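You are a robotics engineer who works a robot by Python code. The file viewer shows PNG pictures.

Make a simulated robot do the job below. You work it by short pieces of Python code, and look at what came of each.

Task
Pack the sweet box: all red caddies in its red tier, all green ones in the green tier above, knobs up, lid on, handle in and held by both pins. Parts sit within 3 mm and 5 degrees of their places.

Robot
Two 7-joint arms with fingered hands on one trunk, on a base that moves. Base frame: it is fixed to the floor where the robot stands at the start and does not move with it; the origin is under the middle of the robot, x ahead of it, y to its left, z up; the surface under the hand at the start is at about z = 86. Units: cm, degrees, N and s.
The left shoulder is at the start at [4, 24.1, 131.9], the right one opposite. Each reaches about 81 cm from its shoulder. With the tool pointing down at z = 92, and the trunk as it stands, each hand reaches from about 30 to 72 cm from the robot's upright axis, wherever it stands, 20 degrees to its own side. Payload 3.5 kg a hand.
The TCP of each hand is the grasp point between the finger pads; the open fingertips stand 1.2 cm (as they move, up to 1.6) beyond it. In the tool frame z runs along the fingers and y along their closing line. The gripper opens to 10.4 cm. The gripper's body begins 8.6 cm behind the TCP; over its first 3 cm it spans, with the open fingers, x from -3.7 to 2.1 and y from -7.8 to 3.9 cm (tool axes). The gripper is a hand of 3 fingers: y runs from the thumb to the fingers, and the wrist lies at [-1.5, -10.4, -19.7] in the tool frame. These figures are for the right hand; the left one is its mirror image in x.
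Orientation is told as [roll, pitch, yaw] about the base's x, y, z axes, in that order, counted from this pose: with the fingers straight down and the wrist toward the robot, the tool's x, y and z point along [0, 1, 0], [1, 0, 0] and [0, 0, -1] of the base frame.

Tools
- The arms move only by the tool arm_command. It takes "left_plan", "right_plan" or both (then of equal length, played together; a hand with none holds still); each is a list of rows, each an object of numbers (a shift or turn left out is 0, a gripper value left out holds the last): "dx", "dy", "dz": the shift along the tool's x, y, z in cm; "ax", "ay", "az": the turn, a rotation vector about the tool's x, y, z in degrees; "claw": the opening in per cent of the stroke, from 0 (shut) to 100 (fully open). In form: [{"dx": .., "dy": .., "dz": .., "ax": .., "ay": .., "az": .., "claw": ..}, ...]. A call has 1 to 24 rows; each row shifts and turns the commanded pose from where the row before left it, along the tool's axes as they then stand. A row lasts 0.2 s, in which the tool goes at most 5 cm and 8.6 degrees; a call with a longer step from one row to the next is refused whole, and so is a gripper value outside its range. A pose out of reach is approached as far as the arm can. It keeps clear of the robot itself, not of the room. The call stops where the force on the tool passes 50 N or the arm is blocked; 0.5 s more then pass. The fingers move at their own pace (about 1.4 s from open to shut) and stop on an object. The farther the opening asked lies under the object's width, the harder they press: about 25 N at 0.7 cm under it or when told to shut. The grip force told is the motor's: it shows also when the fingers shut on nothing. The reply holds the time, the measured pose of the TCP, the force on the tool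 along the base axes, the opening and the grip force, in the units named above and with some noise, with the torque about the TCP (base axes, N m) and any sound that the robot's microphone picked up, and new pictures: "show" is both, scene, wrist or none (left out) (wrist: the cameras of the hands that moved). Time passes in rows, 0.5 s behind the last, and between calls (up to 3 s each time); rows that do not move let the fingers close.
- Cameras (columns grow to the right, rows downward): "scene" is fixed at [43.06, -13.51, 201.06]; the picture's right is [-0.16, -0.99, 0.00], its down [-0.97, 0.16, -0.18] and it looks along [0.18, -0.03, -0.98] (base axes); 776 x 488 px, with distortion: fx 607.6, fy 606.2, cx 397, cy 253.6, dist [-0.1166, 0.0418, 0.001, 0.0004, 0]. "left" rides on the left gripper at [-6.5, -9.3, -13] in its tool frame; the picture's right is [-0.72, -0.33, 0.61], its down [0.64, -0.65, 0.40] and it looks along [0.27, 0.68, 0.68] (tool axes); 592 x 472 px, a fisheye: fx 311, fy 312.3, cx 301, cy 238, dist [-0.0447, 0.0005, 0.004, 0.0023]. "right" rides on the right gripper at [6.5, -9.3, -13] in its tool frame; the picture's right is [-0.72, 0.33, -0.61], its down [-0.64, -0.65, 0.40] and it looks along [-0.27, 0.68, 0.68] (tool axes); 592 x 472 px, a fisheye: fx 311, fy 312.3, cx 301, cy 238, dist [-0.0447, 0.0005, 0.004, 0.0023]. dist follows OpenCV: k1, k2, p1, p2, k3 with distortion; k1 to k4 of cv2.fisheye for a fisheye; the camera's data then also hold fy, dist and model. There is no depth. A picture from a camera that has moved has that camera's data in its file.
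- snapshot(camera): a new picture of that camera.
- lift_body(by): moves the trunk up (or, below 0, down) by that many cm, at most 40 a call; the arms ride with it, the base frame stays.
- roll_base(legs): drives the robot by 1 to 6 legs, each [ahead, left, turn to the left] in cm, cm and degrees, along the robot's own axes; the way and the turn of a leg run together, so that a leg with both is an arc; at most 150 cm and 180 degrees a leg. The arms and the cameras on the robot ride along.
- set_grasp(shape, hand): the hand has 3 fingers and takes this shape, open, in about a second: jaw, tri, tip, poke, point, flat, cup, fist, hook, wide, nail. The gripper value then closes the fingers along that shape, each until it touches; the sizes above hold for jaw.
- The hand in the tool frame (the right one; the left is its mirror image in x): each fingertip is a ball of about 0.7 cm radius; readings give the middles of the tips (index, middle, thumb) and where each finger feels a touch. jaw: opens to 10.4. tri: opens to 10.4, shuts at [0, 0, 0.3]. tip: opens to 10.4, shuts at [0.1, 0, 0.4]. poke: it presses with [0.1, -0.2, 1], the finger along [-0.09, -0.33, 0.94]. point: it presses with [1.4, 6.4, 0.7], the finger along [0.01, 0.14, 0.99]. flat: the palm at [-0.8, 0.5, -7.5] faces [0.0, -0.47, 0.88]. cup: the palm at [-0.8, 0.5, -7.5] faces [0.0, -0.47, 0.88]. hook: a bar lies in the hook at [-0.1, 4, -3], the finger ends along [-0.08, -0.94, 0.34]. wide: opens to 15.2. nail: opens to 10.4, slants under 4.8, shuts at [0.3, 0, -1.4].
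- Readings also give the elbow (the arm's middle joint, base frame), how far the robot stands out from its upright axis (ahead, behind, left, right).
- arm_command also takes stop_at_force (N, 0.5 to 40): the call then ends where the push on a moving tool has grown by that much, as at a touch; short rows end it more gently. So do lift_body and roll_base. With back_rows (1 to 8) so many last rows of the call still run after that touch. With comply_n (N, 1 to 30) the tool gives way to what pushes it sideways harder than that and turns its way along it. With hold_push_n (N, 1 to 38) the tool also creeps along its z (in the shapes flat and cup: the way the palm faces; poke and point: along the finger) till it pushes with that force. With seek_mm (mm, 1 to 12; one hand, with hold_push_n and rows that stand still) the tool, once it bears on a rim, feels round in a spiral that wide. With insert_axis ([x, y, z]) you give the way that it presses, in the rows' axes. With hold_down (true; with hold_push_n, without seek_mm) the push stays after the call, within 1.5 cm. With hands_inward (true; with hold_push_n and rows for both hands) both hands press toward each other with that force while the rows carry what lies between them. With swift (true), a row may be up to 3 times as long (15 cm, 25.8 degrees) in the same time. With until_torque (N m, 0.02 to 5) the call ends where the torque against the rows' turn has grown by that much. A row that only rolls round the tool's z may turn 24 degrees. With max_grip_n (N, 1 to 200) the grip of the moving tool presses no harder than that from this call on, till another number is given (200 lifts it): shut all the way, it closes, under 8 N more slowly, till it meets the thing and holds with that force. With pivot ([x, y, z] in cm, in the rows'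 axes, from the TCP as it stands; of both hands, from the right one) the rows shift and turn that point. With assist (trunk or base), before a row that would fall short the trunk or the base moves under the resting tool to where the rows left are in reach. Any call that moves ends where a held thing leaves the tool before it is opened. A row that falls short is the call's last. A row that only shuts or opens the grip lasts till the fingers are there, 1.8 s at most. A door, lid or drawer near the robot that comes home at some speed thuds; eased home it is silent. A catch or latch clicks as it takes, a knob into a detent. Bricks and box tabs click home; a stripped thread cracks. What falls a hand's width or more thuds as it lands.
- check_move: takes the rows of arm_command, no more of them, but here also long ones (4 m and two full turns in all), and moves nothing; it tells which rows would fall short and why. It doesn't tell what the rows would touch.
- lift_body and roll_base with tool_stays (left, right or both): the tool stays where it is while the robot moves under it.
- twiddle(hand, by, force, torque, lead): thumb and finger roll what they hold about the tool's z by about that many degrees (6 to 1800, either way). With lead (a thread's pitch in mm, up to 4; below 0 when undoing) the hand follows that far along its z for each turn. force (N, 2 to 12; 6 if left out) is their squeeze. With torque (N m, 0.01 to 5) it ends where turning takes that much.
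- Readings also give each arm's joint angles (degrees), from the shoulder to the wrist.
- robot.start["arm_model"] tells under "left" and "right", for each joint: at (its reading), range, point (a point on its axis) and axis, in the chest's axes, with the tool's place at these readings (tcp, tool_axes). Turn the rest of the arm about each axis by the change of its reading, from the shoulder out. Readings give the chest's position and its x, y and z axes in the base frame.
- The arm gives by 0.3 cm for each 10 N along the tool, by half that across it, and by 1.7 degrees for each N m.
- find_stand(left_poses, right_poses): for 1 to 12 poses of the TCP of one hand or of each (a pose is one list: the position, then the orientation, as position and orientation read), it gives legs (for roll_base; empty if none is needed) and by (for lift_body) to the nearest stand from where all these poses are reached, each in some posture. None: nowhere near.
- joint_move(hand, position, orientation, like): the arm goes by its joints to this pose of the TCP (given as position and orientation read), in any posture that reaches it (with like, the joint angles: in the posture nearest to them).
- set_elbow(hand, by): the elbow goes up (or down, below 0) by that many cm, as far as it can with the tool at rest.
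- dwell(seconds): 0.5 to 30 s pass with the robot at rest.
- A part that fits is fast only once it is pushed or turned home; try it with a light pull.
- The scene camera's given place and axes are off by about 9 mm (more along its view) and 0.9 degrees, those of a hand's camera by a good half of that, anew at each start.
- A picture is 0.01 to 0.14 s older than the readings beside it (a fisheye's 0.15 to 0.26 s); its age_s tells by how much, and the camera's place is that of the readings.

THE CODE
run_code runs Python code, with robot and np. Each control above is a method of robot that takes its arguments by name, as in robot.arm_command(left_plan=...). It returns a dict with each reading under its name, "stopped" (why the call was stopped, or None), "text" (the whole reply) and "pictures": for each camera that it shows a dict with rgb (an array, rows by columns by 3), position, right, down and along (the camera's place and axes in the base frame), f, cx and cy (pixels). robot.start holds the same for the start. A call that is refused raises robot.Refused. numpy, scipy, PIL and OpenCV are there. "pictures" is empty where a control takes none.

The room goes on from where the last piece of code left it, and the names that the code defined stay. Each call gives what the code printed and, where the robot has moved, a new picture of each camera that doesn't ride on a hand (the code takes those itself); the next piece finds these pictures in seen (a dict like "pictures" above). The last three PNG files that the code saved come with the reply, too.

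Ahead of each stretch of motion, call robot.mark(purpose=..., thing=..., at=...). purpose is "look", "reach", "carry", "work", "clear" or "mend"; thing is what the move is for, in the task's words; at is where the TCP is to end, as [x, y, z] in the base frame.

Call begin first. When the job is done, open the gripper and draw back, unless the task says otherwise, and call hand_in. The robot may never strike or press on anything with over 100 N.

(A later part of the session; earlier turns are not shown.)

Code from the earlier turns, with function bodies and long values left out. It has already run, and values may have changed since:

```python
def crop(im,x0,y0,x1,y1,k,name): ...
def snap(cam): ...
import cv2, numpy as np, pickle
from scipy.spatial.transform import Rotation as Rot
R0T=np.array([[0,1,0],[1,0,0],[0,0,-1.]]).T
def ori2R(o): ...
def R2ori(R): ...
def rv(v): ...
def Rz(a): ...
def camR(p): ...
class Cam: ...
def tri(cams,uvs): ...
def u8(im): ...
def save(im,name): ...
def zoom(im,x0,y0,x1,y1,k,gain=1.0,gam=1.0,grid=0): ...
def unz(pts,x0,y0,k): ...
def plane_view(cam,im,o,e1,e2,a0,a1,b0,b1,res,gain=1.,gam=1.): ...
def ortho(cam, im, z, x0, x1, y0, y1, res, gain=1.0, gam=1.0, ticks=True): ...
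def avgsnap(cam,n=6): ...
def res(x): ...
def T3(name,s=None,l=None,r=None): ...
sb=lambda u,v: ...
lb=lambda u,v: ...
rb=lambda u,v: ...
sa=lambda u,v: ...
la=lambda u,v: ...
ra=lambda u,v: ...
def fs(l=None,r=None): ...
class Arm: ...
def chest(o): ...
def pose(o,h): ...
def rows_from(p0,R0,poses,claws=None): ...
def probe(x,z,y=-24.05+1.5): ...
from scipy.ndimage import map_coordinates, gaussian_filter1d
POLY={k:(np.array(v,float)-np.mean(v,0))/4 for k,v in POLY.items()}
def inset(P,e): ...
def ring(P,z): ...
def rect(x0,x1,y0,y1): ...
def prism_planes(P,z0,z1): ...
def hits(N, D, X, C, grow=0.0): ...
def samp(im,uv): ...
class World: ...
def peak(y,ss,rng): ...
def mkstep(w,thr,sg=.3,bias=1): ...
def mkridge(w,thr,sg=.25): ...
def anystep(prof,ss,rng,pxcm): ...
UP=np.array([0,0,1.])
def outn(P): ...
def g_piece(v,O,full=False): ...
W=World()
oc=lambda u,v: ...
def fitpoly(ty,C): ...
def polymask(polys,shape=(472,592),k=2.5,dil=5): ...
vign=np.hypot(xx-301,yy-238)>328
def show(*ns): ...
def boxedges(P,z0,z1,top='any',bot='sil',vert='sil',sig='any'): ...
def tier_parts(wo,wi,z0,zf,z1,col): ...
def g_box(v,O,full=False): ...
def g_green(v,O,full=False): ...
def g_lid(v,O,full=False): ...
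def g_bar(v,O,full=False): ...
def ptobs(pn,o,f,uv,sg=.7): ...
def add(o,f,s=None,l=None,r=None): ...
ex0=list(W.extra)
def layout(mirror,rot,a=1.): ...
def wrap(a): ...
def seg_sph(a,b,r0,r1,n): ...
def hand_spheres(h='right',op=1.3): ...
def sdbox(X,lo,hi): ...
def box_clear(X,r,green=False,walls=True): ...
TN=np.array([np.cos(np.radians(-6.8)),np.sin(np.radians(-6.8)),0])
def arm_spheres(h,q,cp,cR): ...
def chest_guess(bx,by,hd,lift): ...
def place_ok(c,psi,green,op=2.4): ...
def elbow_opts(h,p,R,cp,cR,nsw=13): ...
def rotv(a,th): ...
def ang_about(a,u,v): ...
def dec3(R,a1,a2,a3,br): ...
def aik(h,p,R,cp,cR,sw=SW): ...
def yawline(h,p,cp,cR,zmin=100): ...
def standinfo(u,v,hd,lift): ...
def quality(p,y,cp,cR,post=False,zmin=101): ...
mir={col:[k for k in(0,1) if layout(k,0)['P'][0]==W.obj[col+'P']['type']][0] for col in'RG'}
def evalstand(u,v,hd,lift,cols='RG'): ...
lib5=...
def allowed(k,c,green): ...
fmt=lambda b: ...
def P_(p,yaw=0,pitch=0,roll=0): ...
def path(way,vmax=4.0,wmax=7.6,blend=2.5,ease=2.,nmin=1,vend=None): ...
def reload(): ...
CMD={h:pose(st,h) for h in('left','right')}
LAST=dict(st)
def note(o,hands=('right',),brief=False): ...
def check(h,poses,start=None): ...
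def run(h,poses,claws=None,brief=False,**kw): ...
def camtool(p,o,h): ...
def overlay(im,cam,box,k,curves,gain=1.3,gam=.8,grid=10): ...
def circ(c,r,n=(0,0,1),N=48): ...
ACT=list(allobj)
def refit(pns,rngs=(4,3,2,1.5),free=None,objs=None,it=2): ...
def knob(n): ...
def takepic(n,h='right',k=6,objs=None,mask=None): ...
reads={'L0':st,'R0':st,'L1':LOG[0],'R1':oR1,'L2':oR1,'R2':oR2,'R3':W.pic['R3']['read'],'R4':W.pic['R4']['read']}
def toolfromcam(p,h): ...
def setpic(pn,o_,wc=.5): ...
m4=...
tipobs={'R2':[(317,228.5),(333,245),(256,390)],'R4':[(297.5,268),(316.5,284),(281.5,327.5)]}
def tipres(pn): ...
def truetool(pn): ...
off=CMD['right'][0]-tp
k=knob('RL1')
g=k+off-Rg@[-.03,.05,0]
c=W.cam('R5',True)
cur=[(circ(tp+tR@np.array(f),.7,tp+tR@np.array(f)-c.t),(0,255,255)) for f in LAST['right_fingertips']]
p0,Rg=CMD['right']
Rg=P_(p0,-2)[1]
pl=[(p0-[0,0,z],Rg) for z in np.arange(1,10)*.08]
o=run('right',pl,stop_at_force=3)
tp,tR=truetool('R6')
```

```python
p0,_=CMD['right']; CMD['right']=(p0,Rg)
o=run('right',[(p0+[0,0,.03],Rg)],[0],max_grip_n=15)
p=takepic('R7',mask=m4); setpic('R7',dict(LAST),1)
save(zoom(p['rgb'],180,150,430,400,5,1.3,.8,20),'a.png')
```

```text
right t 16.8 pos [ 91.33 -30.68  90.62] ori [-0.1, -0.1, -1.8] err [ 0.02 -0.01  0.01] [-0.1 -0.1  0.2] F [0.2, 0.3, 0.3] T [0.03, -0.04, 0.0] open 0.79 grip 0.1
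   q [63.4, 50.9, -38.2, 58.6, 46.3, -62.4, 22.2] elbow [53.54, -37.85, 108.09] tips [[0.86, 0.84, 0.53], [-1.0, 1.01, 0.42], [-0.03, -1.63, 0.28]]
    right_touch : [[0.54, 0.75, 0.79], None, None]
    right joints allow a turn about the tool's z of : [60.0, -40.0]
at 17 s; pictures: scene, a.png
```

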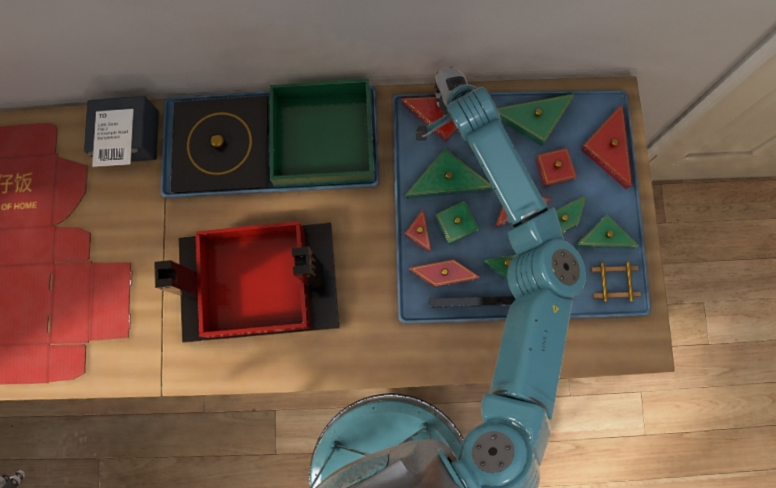

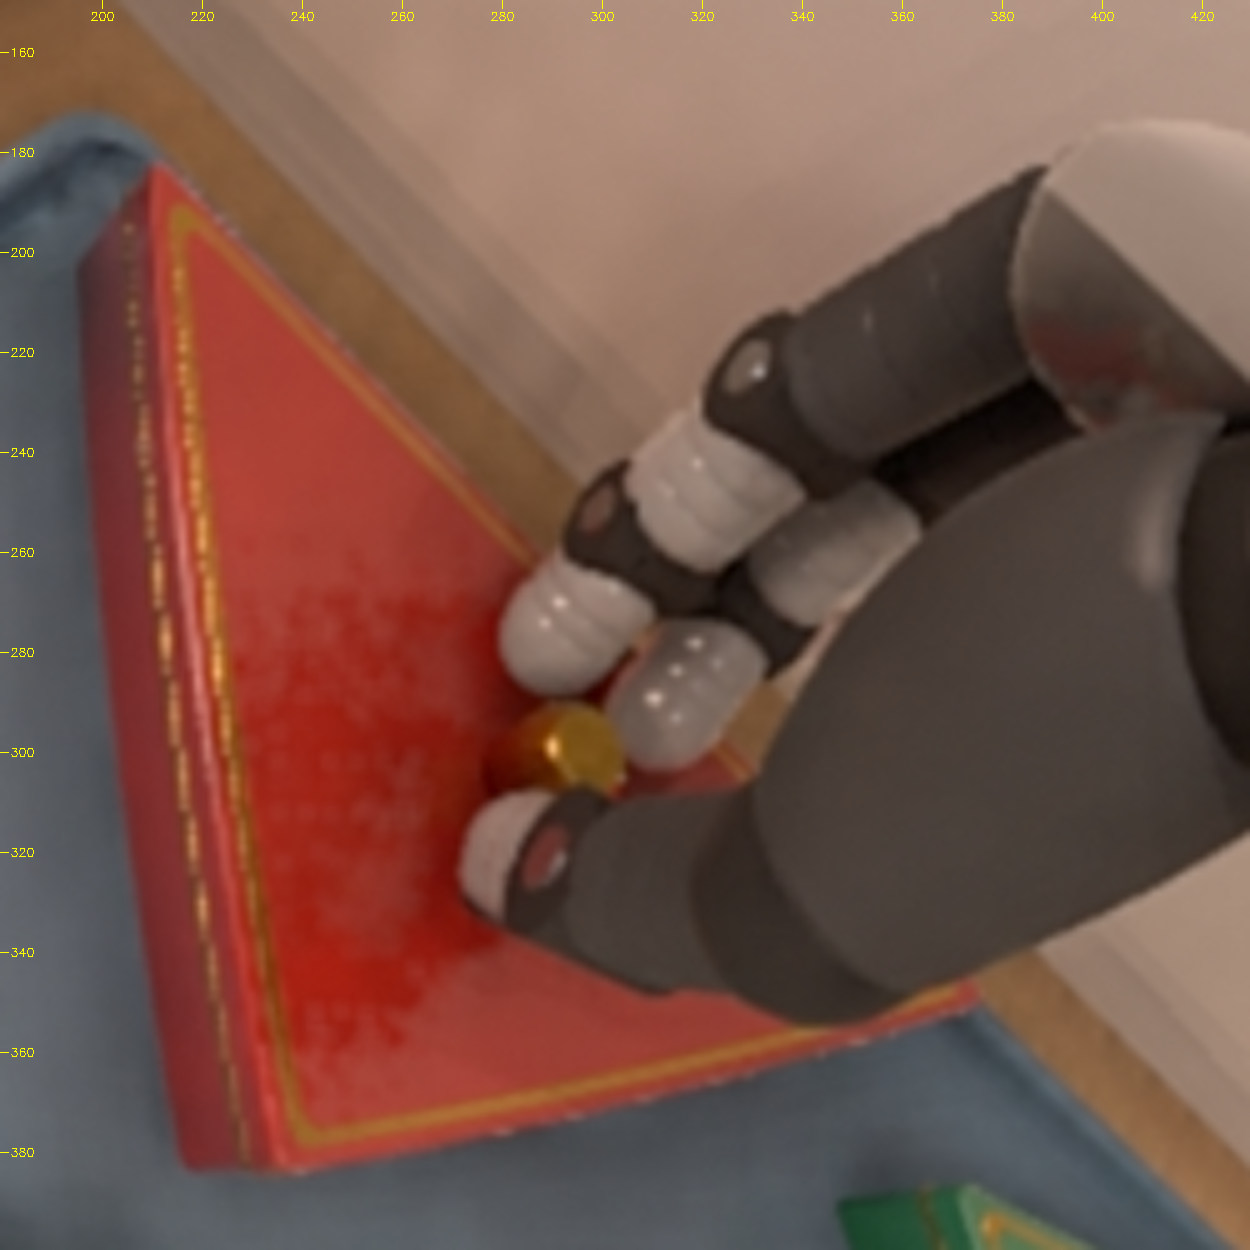

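```python
o=robot.dwell(seconds=.5); note(o)
p=takepic('R7',mask=m4); setpic('R7',dict(LAST),1)
save(zoom(p['rgb'],230,200,400,370,7,1.3,.8,20),'a.png')
```

```text
right t 17.3 pos [ 91.31 -30.67  90.59] ori [-0.1, -0.1, -1.8] err [ 0.    0.   -0.02] [-0.1 -0.1  0.2] F [0.3, -0.7, 0.4] T [-0.01, -0.01, -0.02] open 0.43 grip 9.4
   q [63.4, 50.9, -38.3, 58.6, 46.3, -62.5, 22.2] elbow [53.1, -37.69, 108.44] tips [[0.88, 0.49, 0.52], [-0.93, 0.52, 0.29], [-0.02, -1.55, 0.24]]
    left_mean force : [0.19, 0.15, 0.04]
    right_mean force : [0.1, -0.11, 0.73]
    right_touch : [[0.58, 0.44, 0.67], [-0.36, 0.19, 0.12], [0.01, -1.04, 0.25]]
at 17 s; pictures: scene, a.png
```

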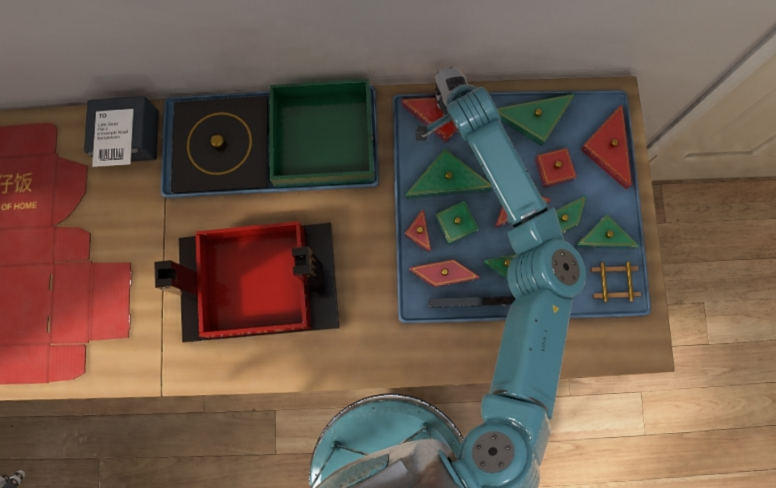

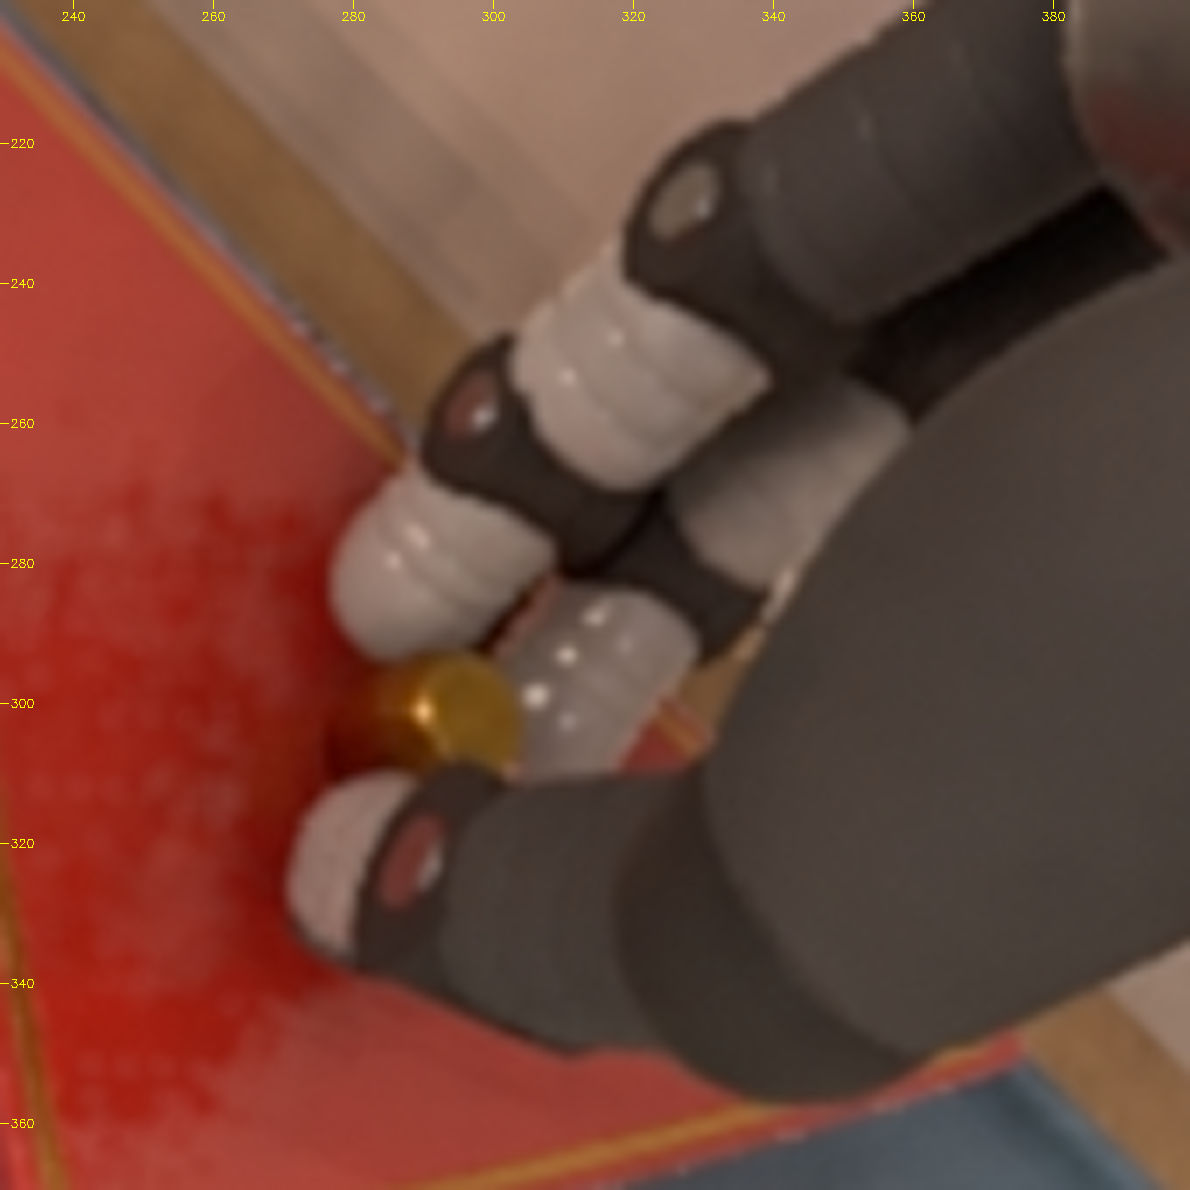

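```python
W.sg['cam:right'][:3]=[.35,.35,.7]; W.sg['cam:left'][:3]=[.35,.35,.7]; W.sg['cam:scene'][:3]=[.6,.6,1.2]
m7=polymask([[(688,700),(725,625),(795,565),(835,540),(1000,432),(1060,435),(1200,490),(1350,555),(1480,575),(1480,1180),(1290,1180),(1250,990),(1150,910),(1090,790),(900,890),(770,878),(700,845),(674,810),(684,770)]])|vign
def mkheld(n,pn,suffix='h',src=None):
    """new instance of n riding in the hand, started from its world pose in picture pn"""
    tp,tR=truetool(pn); B=tR@R0T.T; t,R=W.opose(src or n); t=B.T@(t-tp); R=B.T@R
    yaw=np.degrees(np.arctan2(R[1,0],R[0,0])); tl=np.degrees(Rot.from_matrix(R@Rz(-yaw)).as_rotvec())
    W.obj[n+suffix]=dict(W.obj[src or n],hand=True,zref=[]); W.par('pose:'+n+suffix,[*t,yaw,tl[0],tl[1]],[1,1,1,10,3,3]); return n+suffix
W.pic['R7']['mask']=m7; refit(['R7'],(3,1.5),free=['pic:R7'])
nh=mkheld('RL1','R7'); W.pic['R7']['objs']=[o_ for o_ in ACT if o_!='RL1']+[nh]; del W.obs[('R7','RL1')]
refit(['R7'],(3,2,1.5),free=['pic:R7','pose:'+nh]); show('pose:'+nh)
def knob_held(nh,s=None):
    s=s or W; t,R=s.opose(nh); return R0T.T@(t+R@[0,0,s.v['piece'][3]+.9])   # tool frame, at finger height
def c_touch(s):
    c=s.cam('R6');c0=s.cam('R6',True);tp,tR=s.pic['R6']['tool'];D=c.R@c0.R.T; z=(c.t+D@(tp-c0.t))[2]
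    return (z-(s.v['ztray'][0]+s.v['piece'][3])-1.22)/.05
W.extra=ex0+[(tipres(pn)[0],['cam:right','int:right']) for pn in('R2','R5')]+[(c_touch,['cam:right','pic:R6','ztray','piece']),(lambda s:(knob_held('RL1h',s)[:2]-[-.02,-.33])/.06,['pose:RL1h','piece'])]
W.solve(it=4); refit(['R4','R5','R6','R7'],(1.5,))
print('cons',np.concatenate([np.atleast_1d(e[0](W)) for e in W.extra]).round(1))
reads['R6']=reads['R7']=None
print(np.array([W.v['pic:'+p] for p in reads]))
show('cam:right','int:right','piece','ztray','pose:RL1','pose:RL1h','pose:box','tier','box','post'); print(knob_held('RL1h'))
```

```text
pose:RL1h [-0.04  0.04 -4.15 84.69 -0.12 -0.21] +- [0.02 0.01 0.04 0.14 0.27 0.29]
cons [ 0.2 -2.  -0.6 -0.6 -0.4  0.2 -0.5 -0.1 -0.1 -0.4  0.4  0.4 -0.   0.7  1.7  0.5]
[[-0.08  0.05 -0.04 -0.05  0.12 -0.03]
 [ 0.03  0.03 -0.01 -0.01  0.05 -0.03]
 [ 0.19 -0.17  0.04  0.02 -0.02  0.14]
 [-0.08  0.03 -0.12  0.09  0.16 -0.09]
 [-0.1   0.09 -0.02  0.06 -0.09 -0.07]
 [-0.06 -0.03  0.08  0.02  0.14 -0.01]
 [ 0.06 -0.02 -0.03  0.06 -0.04  0.09]
 [-0.   -0.02 -0.01 -0.03 -0.11  0.08]
 [ 0.   -0.04  0.05 -0.02 -0.06 -0.  ]
 [-0.   -0.02  0.03 -0.03 -0.07 -0.02]
 [-0.    0.    0.05 -0.03 -0.05 -0.03]]
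cam:right [-0.24 -0.12 -0.89  0.14  0.24 -0.33] +- [0.04 0.04 0.06 0.07 0.06 0.06]
int:right [-0.04  0.4   0.25] +- [0.05 0.26 0.3 ]
piece [18.03  0.08  0.34  2.54] +- [0.03 0.01 0.   0.01]
ztray [86.7] +- [0.06]
pose:RL1 [ 91.02 -30.41   0.    82.53   0.     0.  ] +- [0.06 0.06 0.   0.08 0.   0.  ]
pose:RL1h [-0.29  0.08 -3.83 84.77  0.   -0.25] +- [0.05 0.04 0.06 0.16 0.27 0.3 ]
pose:box [63.83 11.06  0.   -4.38  0.    0.  ] +- [0.07 0.07 0.   0.07 0.   0.  ]
tier [9.77 9.07] +- [0.01 0.01]
box [ 1.14  6.34  1.6  10.1  14.92] +- [0.03 0.03 0.3  0.02 0.02]
post [10.01 12.78  2.13 18.59  0.81 12.23 16.6 ] +- [0.02 0.02 0.01 0.04 0.02 0.03 0.3 ]
[ 0.08 -0.3   0.39]
at 17 s; pictures: none, as the robot has not moved
```

```python
lib5=lib5.replace("S+=seg_sph((x0,y,.4),((x0+x1)/2,2.6+y*.7,-3.8),.72,.95,5)+seg_sph(((x0+x1)/2,2.6+y*.7,-3.8),(x1,3,-8),.95,1.1,4)",
 "S+=seg_sph((x0,y-.45,.4),((x0+x1)/2,1.5+y*.7,-3.8),.72,.95,5)+seg_sph(((x0+x1)/2,1.5+y*.7,-3.8),(x1,3,-8),.95,1.1,4)").replace("((.6,.8),(-1.1,-1.7))","((.88,.9),(-.93,-1.5))")
open('lib5.py','w').write(lib5); reload()
# finger joint markers (index DIP, PIP; thumb IP) cut with the plane x=const of each finger
c=W.cam('R7',True); tp,tR=W.pic['R7']['tool']
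def tool_on_x(uv,x):
    d=tR.T@c.ray(np.array(uv,float)); o_=tR.T@(c.t-tp); return o_+d*(x-o_[0])/d[0]
print('index DIP',tool_on_x((297,258),1.65),'PIP',tool_on_x((327.5,228),1.75),'thumb IP',tool_on_x((288,322),.85))
def world_solids(skip=()):
    S=[]
    for o_ in ACT:
        if o_ in skip or W.obj[o_].get('hand'): continue
        O=W.obj[o_]; t,R=W.opose(o_)
        for i,(N,D) in enumerate(O['geom'](W.v,O,True)['solids']): Nw=N@R.T; S.append((o_+str(i),Nw,D+Nw@t))
    S.append(('wall',-TN[None],np.array([-102.3]))); S.append(('table',UP[None],np.array([W.v['ztray'][0]])))
    return S
def held_points(nh):
    t,R=W.opose(nh); E=W.obj[nh]['geom'](W.v,W.obj[nh])['E']; X=(E[:,:1]+(E[:,1:]-E[:,:1])*np.linspace(0,1,9)[None,:,None]).reshape(-1,3)
    return (X@R.T+t)@R0T   # tool frame
def swivel(h='right'):
    cp,cR2=chest(LAST); sw=np.arange(-30,171,2.); r=aik(h,*pose(LAST,h),cp,cR2,sw)
    return sw[np.argmin(np.linalg.norm(r[2]-LAST[h+'_elbow'],axis=1))]
def clear(poses,held=None,skip=(),op=1.3,h='right',sw=None,quiet=False,first=0):
    S=world_solids(skip); H=hand_spheres(h,op); cp,cR2=chest(LAST); sw=swivel(h) if sw is None else sw; best={}
    HP=held_points(held) if held else None; mm=[]
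    for i,(p,R) in enumerate(poses):
        if i<first: continue
        parts={'tips':np.c_[p+H[H[:,2]>-3,:3]@R.T,H[H[:,2]>-3,3]],'hand':np.c_[p+H[H[:,2]<=-3,:3]@R.T,H[H[:,2]<=-3,3]]}
        if held: parts['held']=np.c_[p+HP@R.T,np.zeros(len(HP))]
        r=aik(h,p,R,cp,cR2,np.array([sw]))
        if r is not None: parts['arm']=np.array(seg_sph(r[2][0],r[3],5.2,4.2,9)); mm.append(r[1][0].max())
        else: mm.append(-99)
        for k,X in parts.items():
            for n,N,D in S:
                d=(X[:,:3]@N.T-D); dd=np.where(d.max(1)>0,np.linalg.norm(np.maximum(d,0),axis=1) if n[:3] in('box','gre','bar') else d.max(1),d.max(1)); dd=(dd-X[:,3]).min()
                if dd<best.get(k,(99,))[0]: best[k]=(round(float(dd),2),n,i)
    if not quiet: print('clear',best,'swivel',sw,'min joint margin',round(min(mm)))
    return best
def slot(col,k,shift=(0,0)):
    t,c,angs=layout(mir[col],ROT[col],W.v['piece'][0])[k]; return c+shift,angs
ROT={'R':90,'G':0}
def tier_frame(col):
    if col=='R': t,R=W.opose('box'); return t+R@[0,0,W.v['box'][2]],R
    t,R=W.opose('green2'); return t+R@[0,0,W.v['green'][2]],R
def tool_for(nh,col,c,ang,dz):
    """tool pose that puts the held piece at c, ang in the tier, dz above its floor"""
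    t,R=tier_frame(col); Rw=R@Rz(ang); tw=t+R@[c[0],c[1],dz]; th,Rh=W.opose(nh); B=Rw@Rh.T
    return tw-B@th,B@R0T
ACT.remove('RL1')
c_,angs=slot('R','La',(-.25,-.13)); print(c_,angs)
hov=tool_for('RL1h','R',c_,angs[0],5.6); print(hov[0],R2ori(hov[1]))
p0,Rg=CMD['right']
pl=path([(p0,Rg),(p0+[0,0,4],Rg),([85,-24,100.5],None),([76,-2,100.5],None),(hov[0]+[1,0,3],hov[1]),hov],blend=4,vmax=4.2)
print(len(pl)); clear(pl,'RL1h',first=2); check('right',pl)
clear([tool_for('RL1h','R',slot('R','La',(.1,-.13))[0],angs[0],0)],None,op=2.0)
```

```text
index DIP [ 1.65  1.48 -0.95] PIP [ 1.75  2.58 -3.2 ] thumb IP [ 0.85 -2.64 -1.55]
[ 5.76 -0.13] [90]
[69.87 10.41 97.46] [-0.    0.25  0.85]
15
clear {'tips': (4.01, 'box1', 14), 'hand': (5.1, 'box12', 11), 'held': (0.86, 'box2', 14), 'arm': (4.1, 'box13', 14)} swivel 60.0 min joint margin 9
check: every row is in reach
clear {'tips': (0.14, 'box1', 0), 'hand': (1.92, 'box1', 0), 'arm': (0.5, 'box11', 0)} swivel 60.0 min joint margin 16
at 17 s; pictures: scene
```

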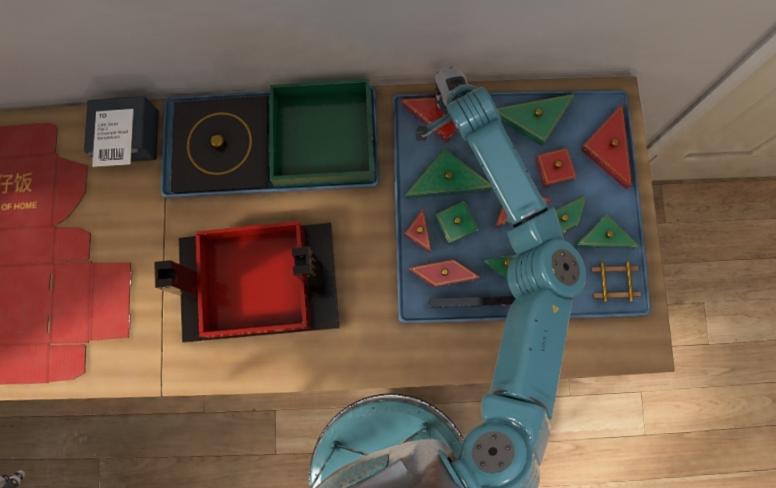

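```python
robot.mark(purpose='carry',thing='large red caddy',at=[float(x) for x in hov[0]-[0,0,5.6]])
o=run('right',pl)
o=robot.dwell(seconds=.5); note(o,brief=True)
def shot(pn,mask,held=None,k=6):
    takepic(pn,k=k,objs=ACT+([held] if held else []),mask=mask); setpic(pn,dict(LAST),1)
shot('R8',m7,'RL1h')
W.obj['RL1h2']=dict(W.obj['RL1h']); W.par('pose:RL1h2',W.v['pose:RL1h'],[.5,.5,.5,5,3,3]); W.pic['R8']['objs'][-1]='RL1h2'
refit(['R8'],(5,3,2,1.5),free=['pic:R8','pose:RL1h2']); show('pic:R8','pose:RL1h','pose:RL1h2'); print(swivel())
save(W.draw('R8',None,2.5),'a.png')
```

```text
right t 20.8 pos [69.67 10.5  97.36] ori [-0.3, 0.0, 0.9] err [-0.2   0.09 -0.1 ] [-0.29 -0.26  0.05] F [-0.3, -0.3, -0.9] T [0.03, 0.01, -0.02] open 0.3 grip 15.1
   q [75.7, 12.8, -61.0, 89.8, 27.3, -106.0, 74.6] elbow [56.28, -17.44, 107.83] tips [[1.1, 0.54, 0.47], [-0.96, 0.3, 0.2], [-0.12, -1.11, 0.12]]
    right_touch : [[0.78, 0.27, 0.35], [-0.52, 0.1, 0.24], [0.12, -0.66, 0.17]]
    right joints allow a turn about the tool's z of : [70.0, -130.0]
right t 21.3 pos [69.82 10.49 97.25] ori [-0.3, 0.1, 0.9] err [-0.05  0.08 -0.21] [-0.3  -0.16  0.05] F [1.0, -0.3, -0.7] T [-0.01, -0.01, 0.01] open 0.3 grip 14.8
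    left_mean force : [0.12, -0.11, -0.25]
    right_mean force : [-0.01, 0.25, -0.74]
    right_touch : [[0.78, 0.28, 0.41], [-0.59, 0.18, 0.15], [0.07, -0.71, 0.21]]
pic:R8 [-0.13 -0.11  0.06  0.12  0.15 -0.04] +- [0.01 0.01 0.01 0.01 0.02 0.02]
pose:RL1h [-0.29  0.08 -3.83 84.77  0.   -0.25] +- [0.05 0.04 0.06 0.16 0.27 0.3 ]
pose:RL1h2 [-0.35  0.   -4.04 84.6  -2.35  3.3 ] +- [0.06 0.04 0.12 0.44 1.08 0.81]
58.0
at 21 s; pictures: scene, a.png
```

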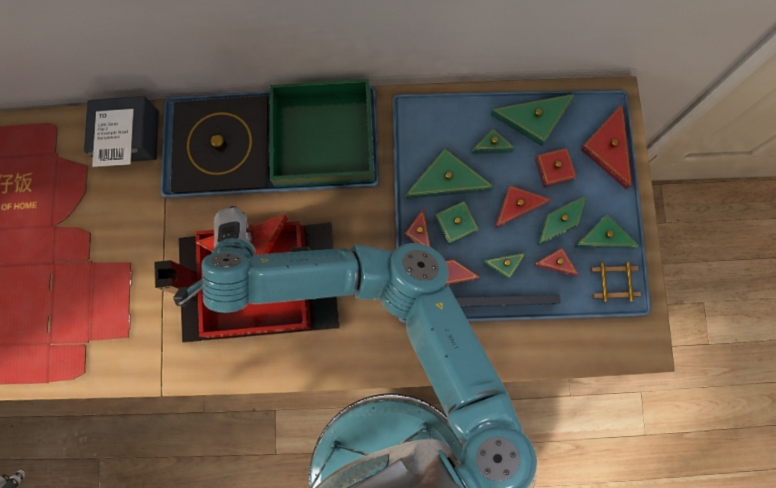

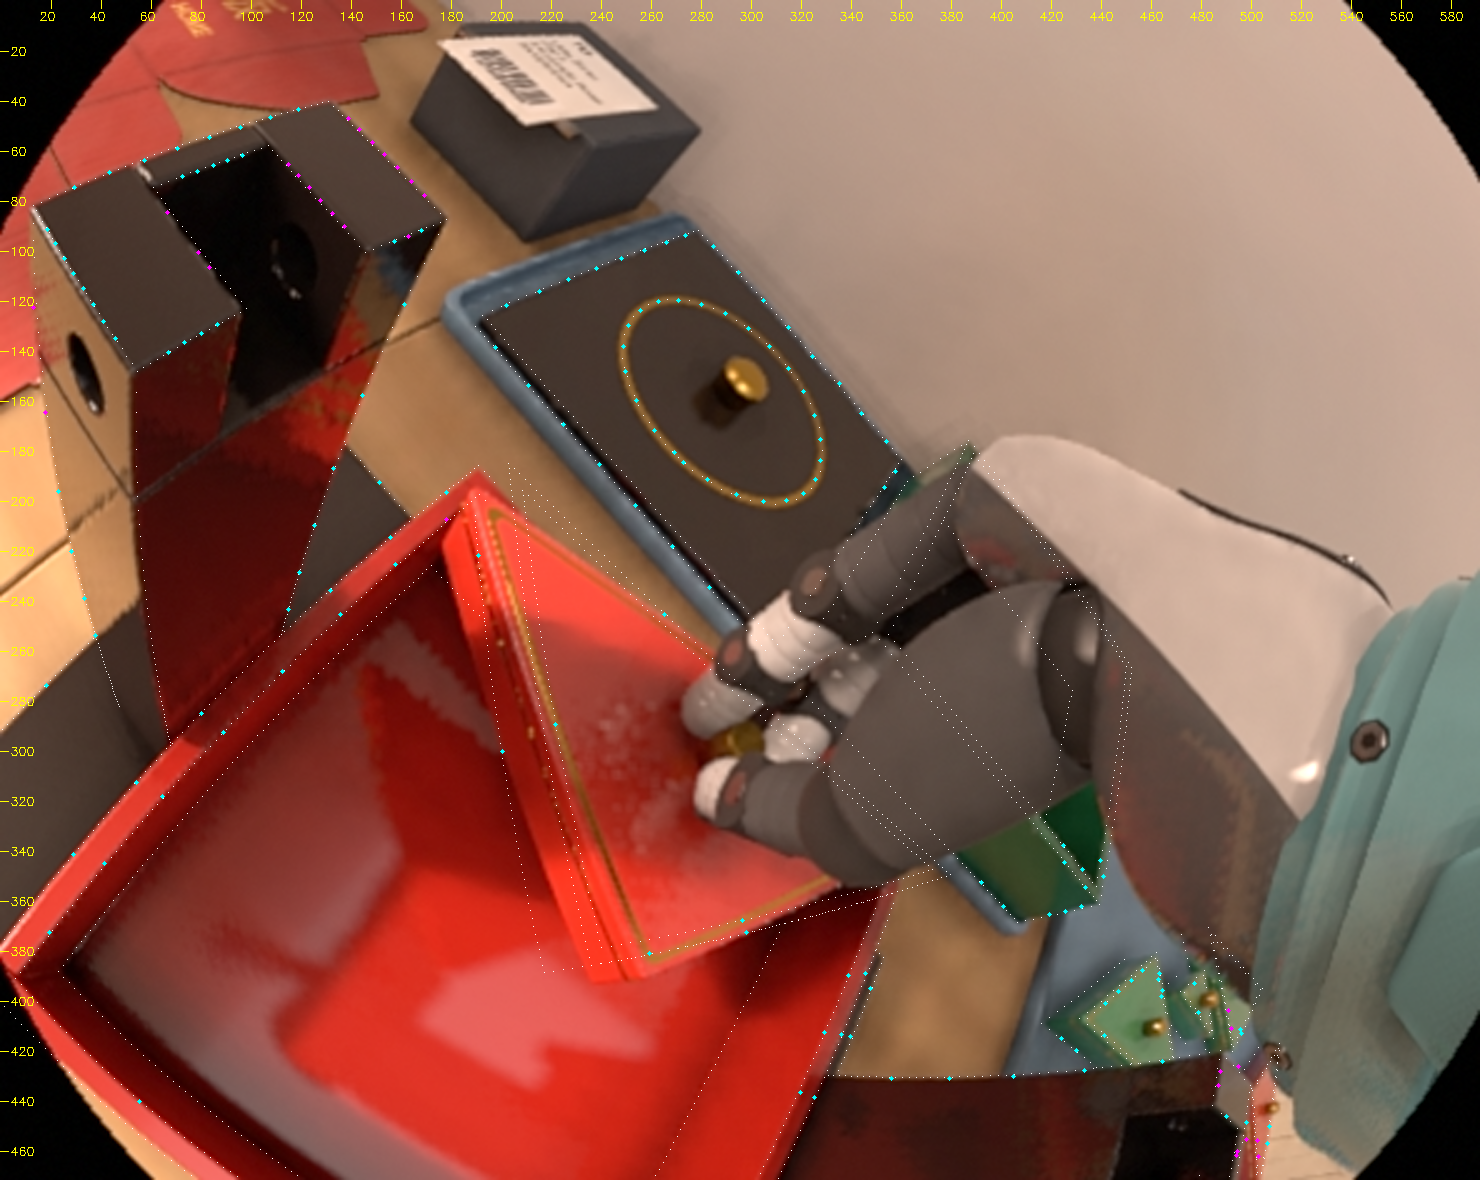

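```python
from scipy.optimize import minimize
from scipy.ndimage import gaussian_filter
def goldmap(pn,col):
    im=W.pic[pn]['im']; g=im@np.array([0,1,-.8] if col=='R' else [1,0,-.8],np.float32)
    r=np.maximum(gaussian_filter(g,.9)-gaussian_filter(g,2.6),0); r=np.minimum(r,6)
    m=W.pic[pn]['mask']
    if m is not None: r=r*~m
    return r
def search(pn,o,dyaw=25,dxy=.6,tilt=True,dz=.0):
    O=W.obj[o]; r=goldmap(pn,O['col']); c=W.cam(pn,bool(O.get('hand'))); v0=W.v['pose:'+o].copy(); a,e,g,h=W.v['piece']
    E=ring(inset(POLY[O['type']]*a,e+g),h); X=(E[:,:1]+(E[:,1:]-E[:,:1])*np.linspace(.03,.97,24)[None,:,None]).reshape(-1,3)
    kn=np.array([0,0,h+.9]); t0,R0_=W.opose(o); piv=t0+R0_@kn
    def setp(x):
        v=v0.copy(); v[3:]+=x[3:]; R=rv([v[4],v[5],0])@Rz(v[3]); v[:3]+=piv+x[:3]-R@kn-t0; W.v['pose:'+o]=v
    def score(x,img):
        setp(x); t,R=W.opose(o,pn); uv=c.proj(X@R.T+t); return map_coordinates(img,[uv[:,1],uv[:,0]],order=1).mean()
    r3=gaussian_filter(r,3); r15=gaussian_filter(r,1.2); cand=[]
    for y in np.arange(-dyaw,dyaw+.1,2.5):
        for ax in np.arange(-dxy,dxy+.01,.3):
            for ay in np.arange(-dxy,dxy+.01,.3):
                x=np.array([ax,ay,0,y,0,0.]); cand.append((score(x,r3),x))
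    cand.sort(key=lambda a:-a[0]); best=None; sc=np.array([.15,.15,.1*tilt,1.5,2*tilt,2*tilt])
    for s0,x in cand[:6]:
        for img in(r3,r15):
            f=lambda u:-score(x+u*sc,img)+.02*((x+u*sc)[2]/.2)**2+.01*(((x+u*sc)[4:]/4)**2).sum()
            q=minimize(f,np.zeros(6),method='Nelder-Mead',options=dict(initial_simplex=np.r_[np.zeros((1,6)),np.eye(6)],maxfev=350,xatol=.02,fatol=1e-3)); x=x+q.x*sc
        if best is None or q.fun<best[0]: best=(q.fun,x)
    setp(best[1]); W.m['pose:'+o]=W.v['pose:'+o].copy(); return round(-best[0],2),best[1]
W.v['pose:RL1h2']=W.v['pose:RL1h'].copy(); print(search('R8','RL1h2'))
refit(['R8'],(3,2,1.5),free=['pic:R8','pose:RL1h2']); show('pic:R8','pose:RL1h','pose:RL1h2'); print(knob_held('RL1h2'))
save(W.draw('R8',(150,160,400,420),5),'a.png')
```

```text
(np.float64(2.44), array([ 0.36,  0.  , -0.01, 11.32, -2.26,  2.35]))
pic:R8 [-0.14 -0.11  0.06  0.12  0.16 -0.04] +- [0.01 0.01 0.01 0.01 0.02 0.02]
pose:RL1h [-0.29  0.08 -3.83 84.77  0.   -0.25] +- [0.05 0.04 0.06 0.16 0.27 0.3 ]
pose:RL1h2 [-0.13 -0.07 -3.7  95.19 -4.16  3.11] +- [0.03 0.01 0.05 0.33 0.54 0.45]
[0.18 0.06 0.27]
at 21 s; pictures: a.png
```

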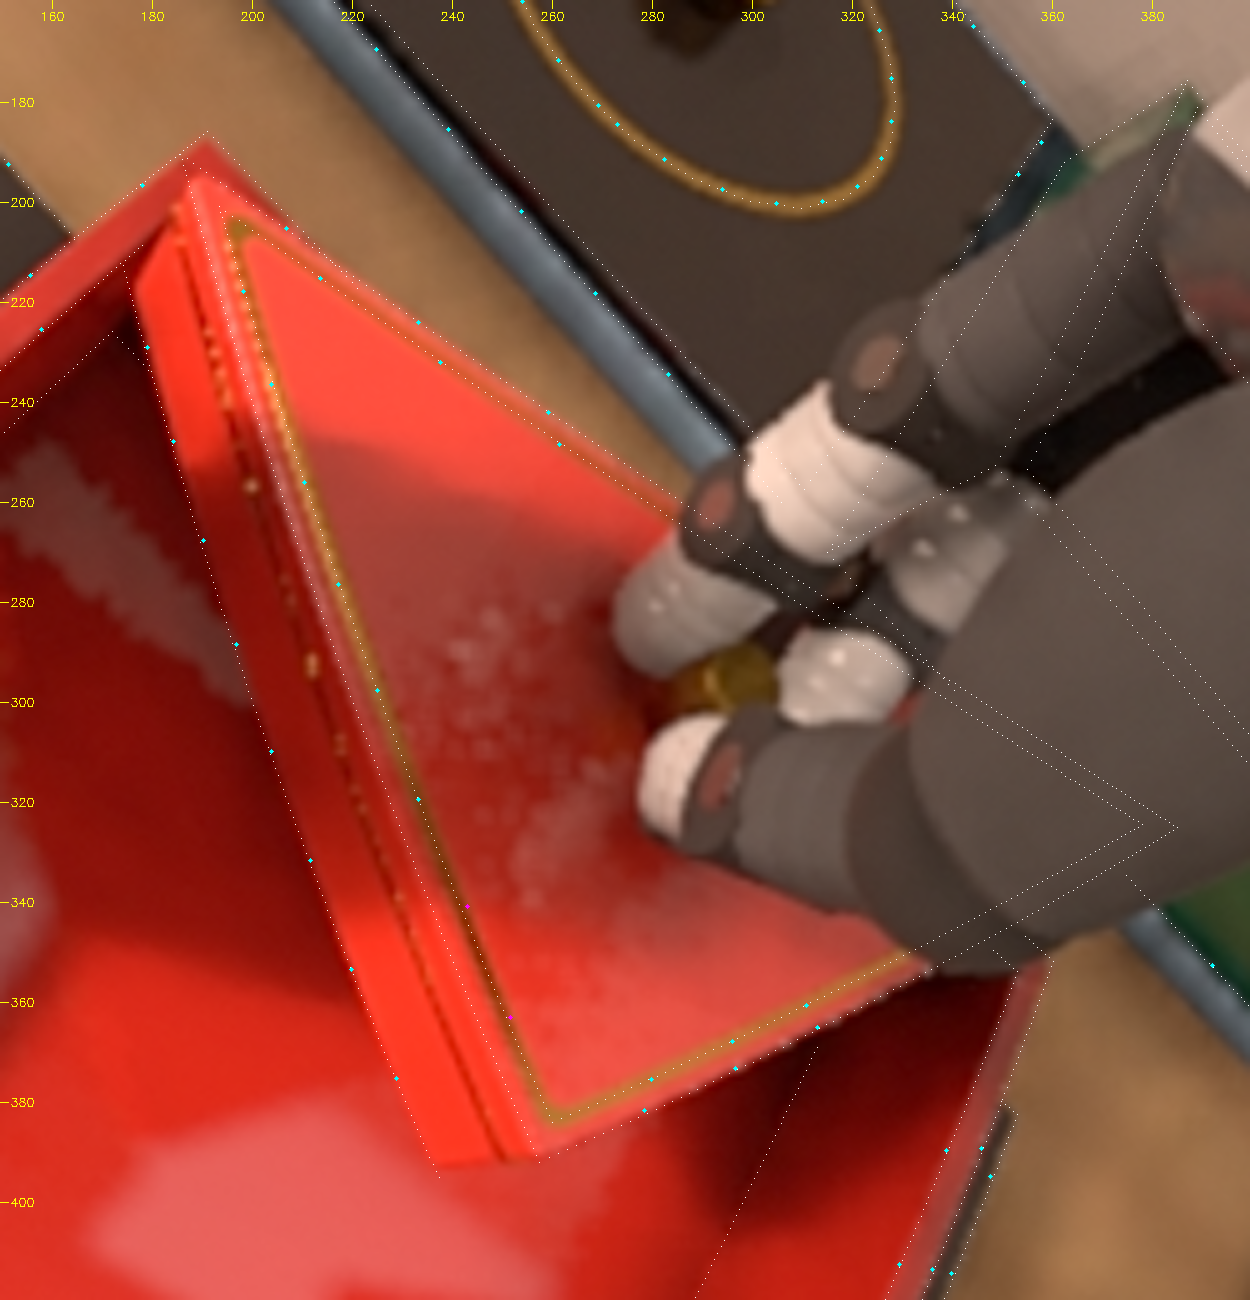

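```python
def robot_mask(cam,shape,o_,hands=('right',),grow=.6,own=None):
    m=np.zeros(shape,np.uint8); cp,cR2=chest(o_)
    for h in hands:
        p,R=pose(o_,h); H=hand_spheres(h,max(o_[h+'_opening'],1.2)); X=np.c_[p+H[:,:3]@R.T,H[:,3]]
        A,Pj=arm_spheres(h,np.array(o_[h+'_joint angles']),cp,cR2)
        for x in np.r_[X,A]:
            if (x[:3]-cam.t)@cam.R[:,2]<x[3]+1: continue
            uv=cam.proj(circ(x[:3],x[3]+grow,x[:3]-cam.t,16)); cv2.fillConvexPoly(m,cv2.convexHull(uv.astype(np.int32)),1)
    return m>0
def sceneshot(pn,held=None,k=4,tool=None):
    takepic(pn,'scene',k,objs=ACT+([held] if held else [])); W.pic[pn]['mask']=robot_mask(W.cam(pn),(488,776),LAST)
    if tool is not None: W.pic[pn]['tool']=tool
shot('R9',m7,'RL1h2')
print('diff R8-R9',np.abs(W.pic['R9']['im']/W.pic['R9']['im'].mean()-W.pic['R8']['im']/W.pic['R8']['im'].mean())[180:400,170:340].mean())
W.pic['R9']['objs']=[]
W.solve(it=2); refit(['R8'],(2.5,1.5))
sceneshot('S8','RL1h2',tool=truetool('R8'))
L8=avgsnap('left',6)
show('cam:right','piece','tier','box','post','pose:box','pic:R8','pose:RL1h2')
W.measure('S8',['RL1h2'],rng=2.5); print(W.resid('S8','RL1h2').round(1))
save(W.draw('S8',(170,190,340,300),8),'a.png'); save(zoom(L8['rgb'],300,0,592,260,4,1.3,.8,20),'b.png')
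```

```text
diff R8-R9 0.00578757
cam:right [-0.25 -0.1  -0.9   0.18  0.27 -0.37] +- [0.04 0.04 0.05 0.07 0.06 0.05]
piece [18.02  0.07  0.34  2.54] +- [0.03 0.01 0.   0.01]
tier [9.76 9.06] +- [0.01 0.01]
box [ 1.15  6.36  1.6  10.09 14.89] +- [0.03 0.02 0.3  0.02 0.02]
post [ 9.99 12.74  2.14 18.6   0.85 12.18 16.6 ] +- [0.01 0.02 0.   0.03 0.   0.02 0.3 ]
pose:box [63.79 11.    0.   -4.35  0.    0.  ] +- [0.07 0.06 0.   0.06 0.   0.  ]
pic:R8 [-0.07 -0.04  0.07  0.11  0.1  -0.03] +- [0.04 0.04 0.04 0.04 0.04 0.04]
pose:RL1h2 [-0.13 -0.07 -3.7  95.24 -4.18  3.08] +- [0.06 0.04 0.07 0.34 0.54 0.46]
[ 0.5  0.7 -0.5 -0.6 -0.9  0.2 -0.5 -1.   0.9  1.7  1.8  1.4]
at 21 s; pictures: a.png, b.png
```

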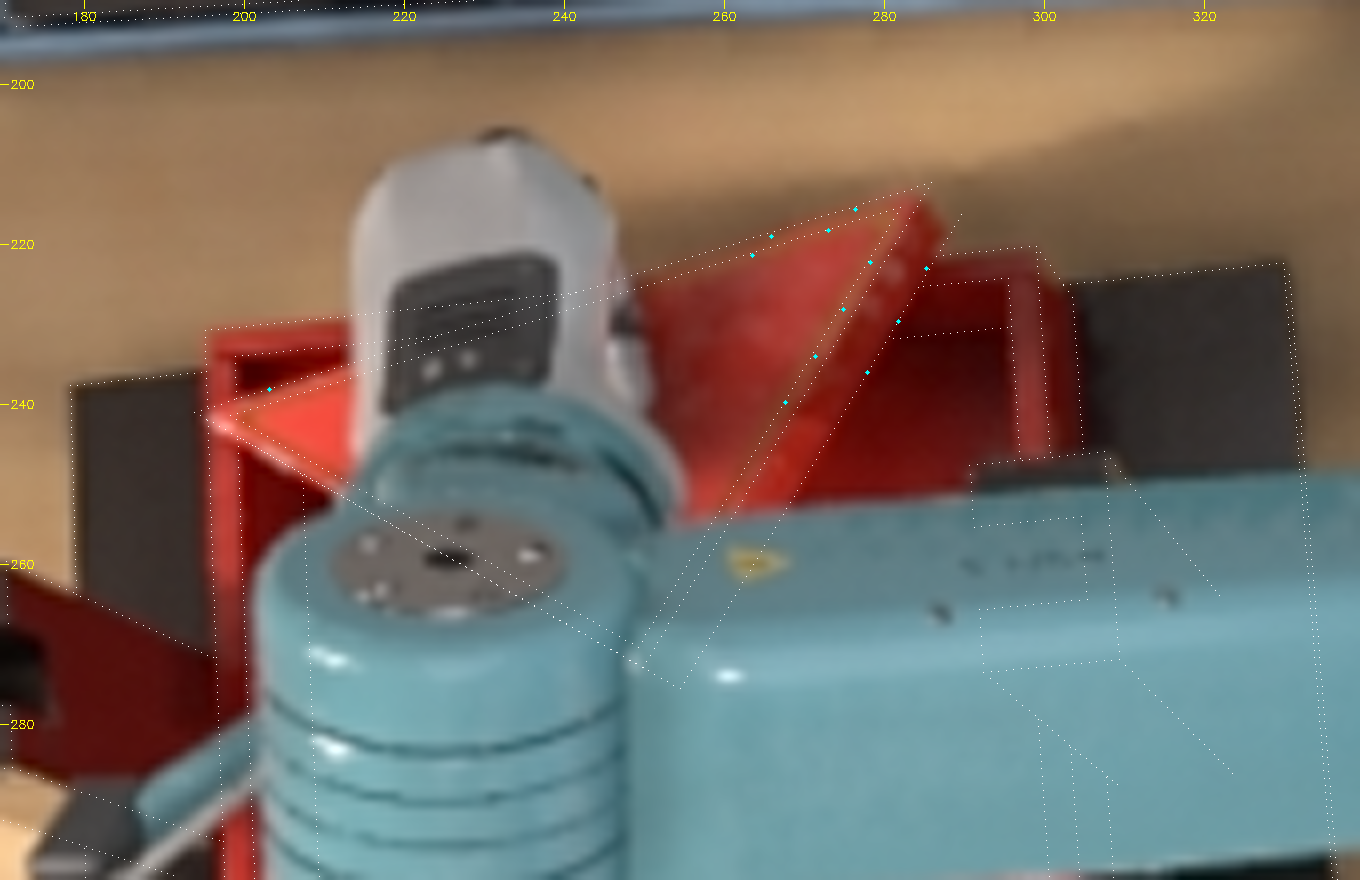

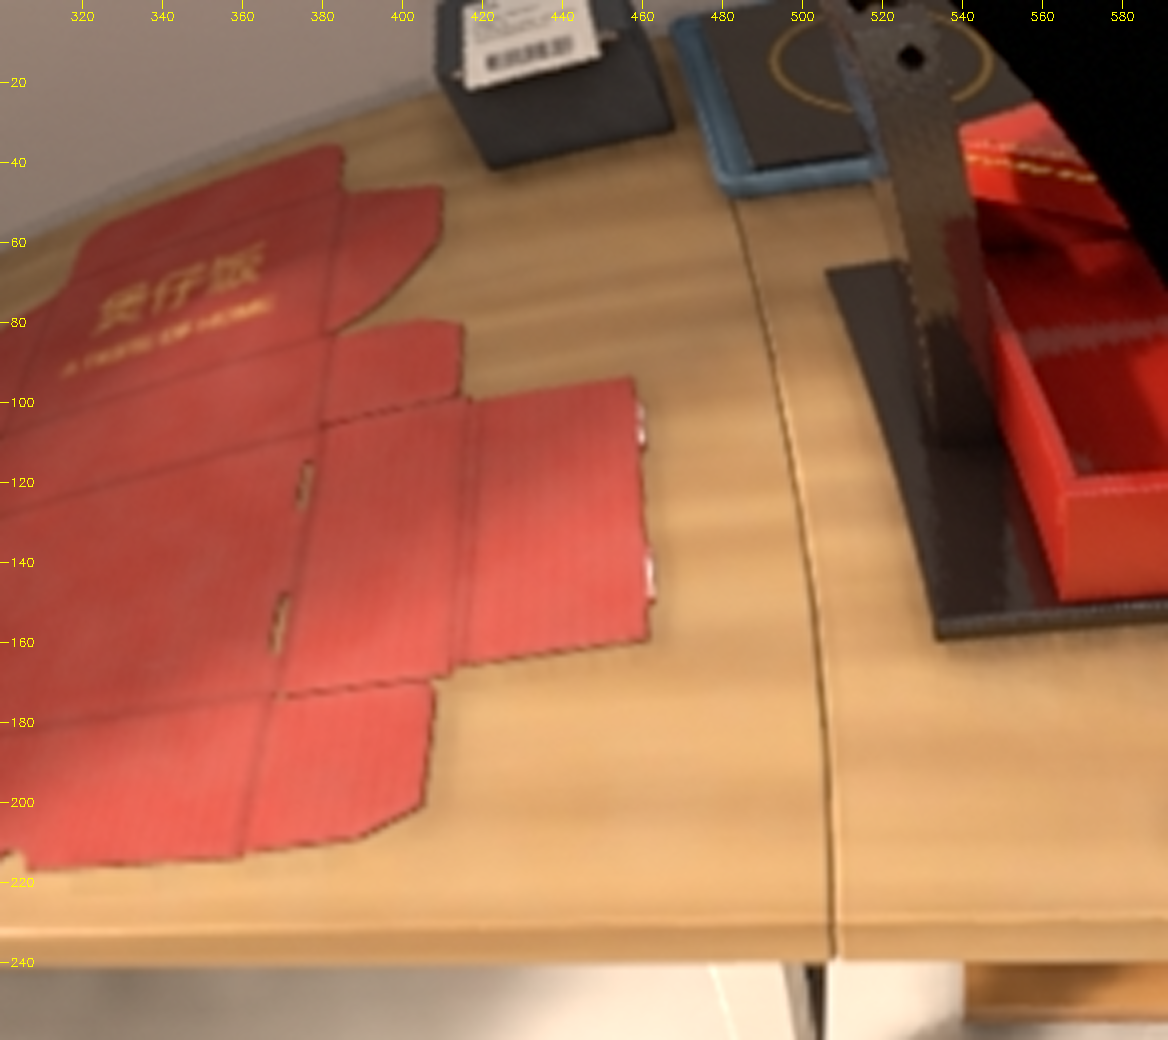

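```python
W.solve(['pose:RL1h2'],keys=[('R8','RL1h2'),('S8','RL1h2')]); show('pose:RL1h2')
fin=tool_for('RL1h2','R',slot('R','La',(.1,-.1))[0],90,0); print(fin[0],R2ori(fin[1]))
cp,cR_=chest(LAST)
for sw in(60,70,80,90,100):
    clear([fin],None,op=1.5,sw=float(sw)); r=aik('right',*fin,cp,cR_,np.array([sw*1.])); r0=aik('right',*pose(LAST,'right'),cp,cR_,np.array([sw*1.])); print('   ',r[0][0,3].round(),r[2][0],'now',r0[2][0])
```

```text
pose:RL1h2 [-0.12 -0.07 -3.75 95.27 -3.79  2.98] +- [0.02 0.01 0.04 0.21 0.38 0.31]
[69.77 10.27 91.77] [ 3.79 -2.98 -9.72]
clear {'tips': (0.72, 'box1', 0), 'hand': (2.01, 'box1', 0), 'arm': (0.69, 'box13', 0)} swivel 60.0 min joint margin 11
    [  71.   13.  -67.   90.   21. -104.   90.] [ 55.1  -17.83 105.11] now [ 56.35 -17.51 108.31]
clear {'tips': (0.72, 'box1', 0), 'hand': (2.01, 'box1', 0), 'arm': (1.17, 'box13', 0)} swivel 70.0 min joint margin 14
    [  77.   15.  -76.   90.   29. -101.   96.] [ 56.42 -18.37 107.97] now [ 57.38 -18.39 111.2 ]
clear {'tips': (0.72, 'box1', 0), 'hand': (2.01, 'box1', 0), 'arm': (1.97, 'box13', 0)} swivel 80.0 min joint margin 18
    [ 84.  17. -85.  90.  37. -97. 103.] [ 57.37 -18.55 111.02] now [ 58.03 -18.91 114.29]
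clear {'tips': (0.72, 'box1', 0), 'hand': (2.01, 'box1', 0), 'arm': (2.87, 'box11', 0)} swivel 90.0 min joint margin 23
    [ 91.  17. -94.  90.  44. -92. 108.] [ 57.91 -18.36 114.16] now [ 58.28 -19.05 117.47]
clear {'tips': (0.72, 'box1', 0), 'hand': (2.01, 'box1', 0), 'arm': (3.6, 'box11', 0)} swivel 100.0 min joint margin 28
    [  98.   16. -104.   90.   51.  -87.  113.] [ 58.04 -17.79 117.31] now [ 58.13 -18.8  120.66]
at 21 s; pictures: none, as the robot has not moved
```

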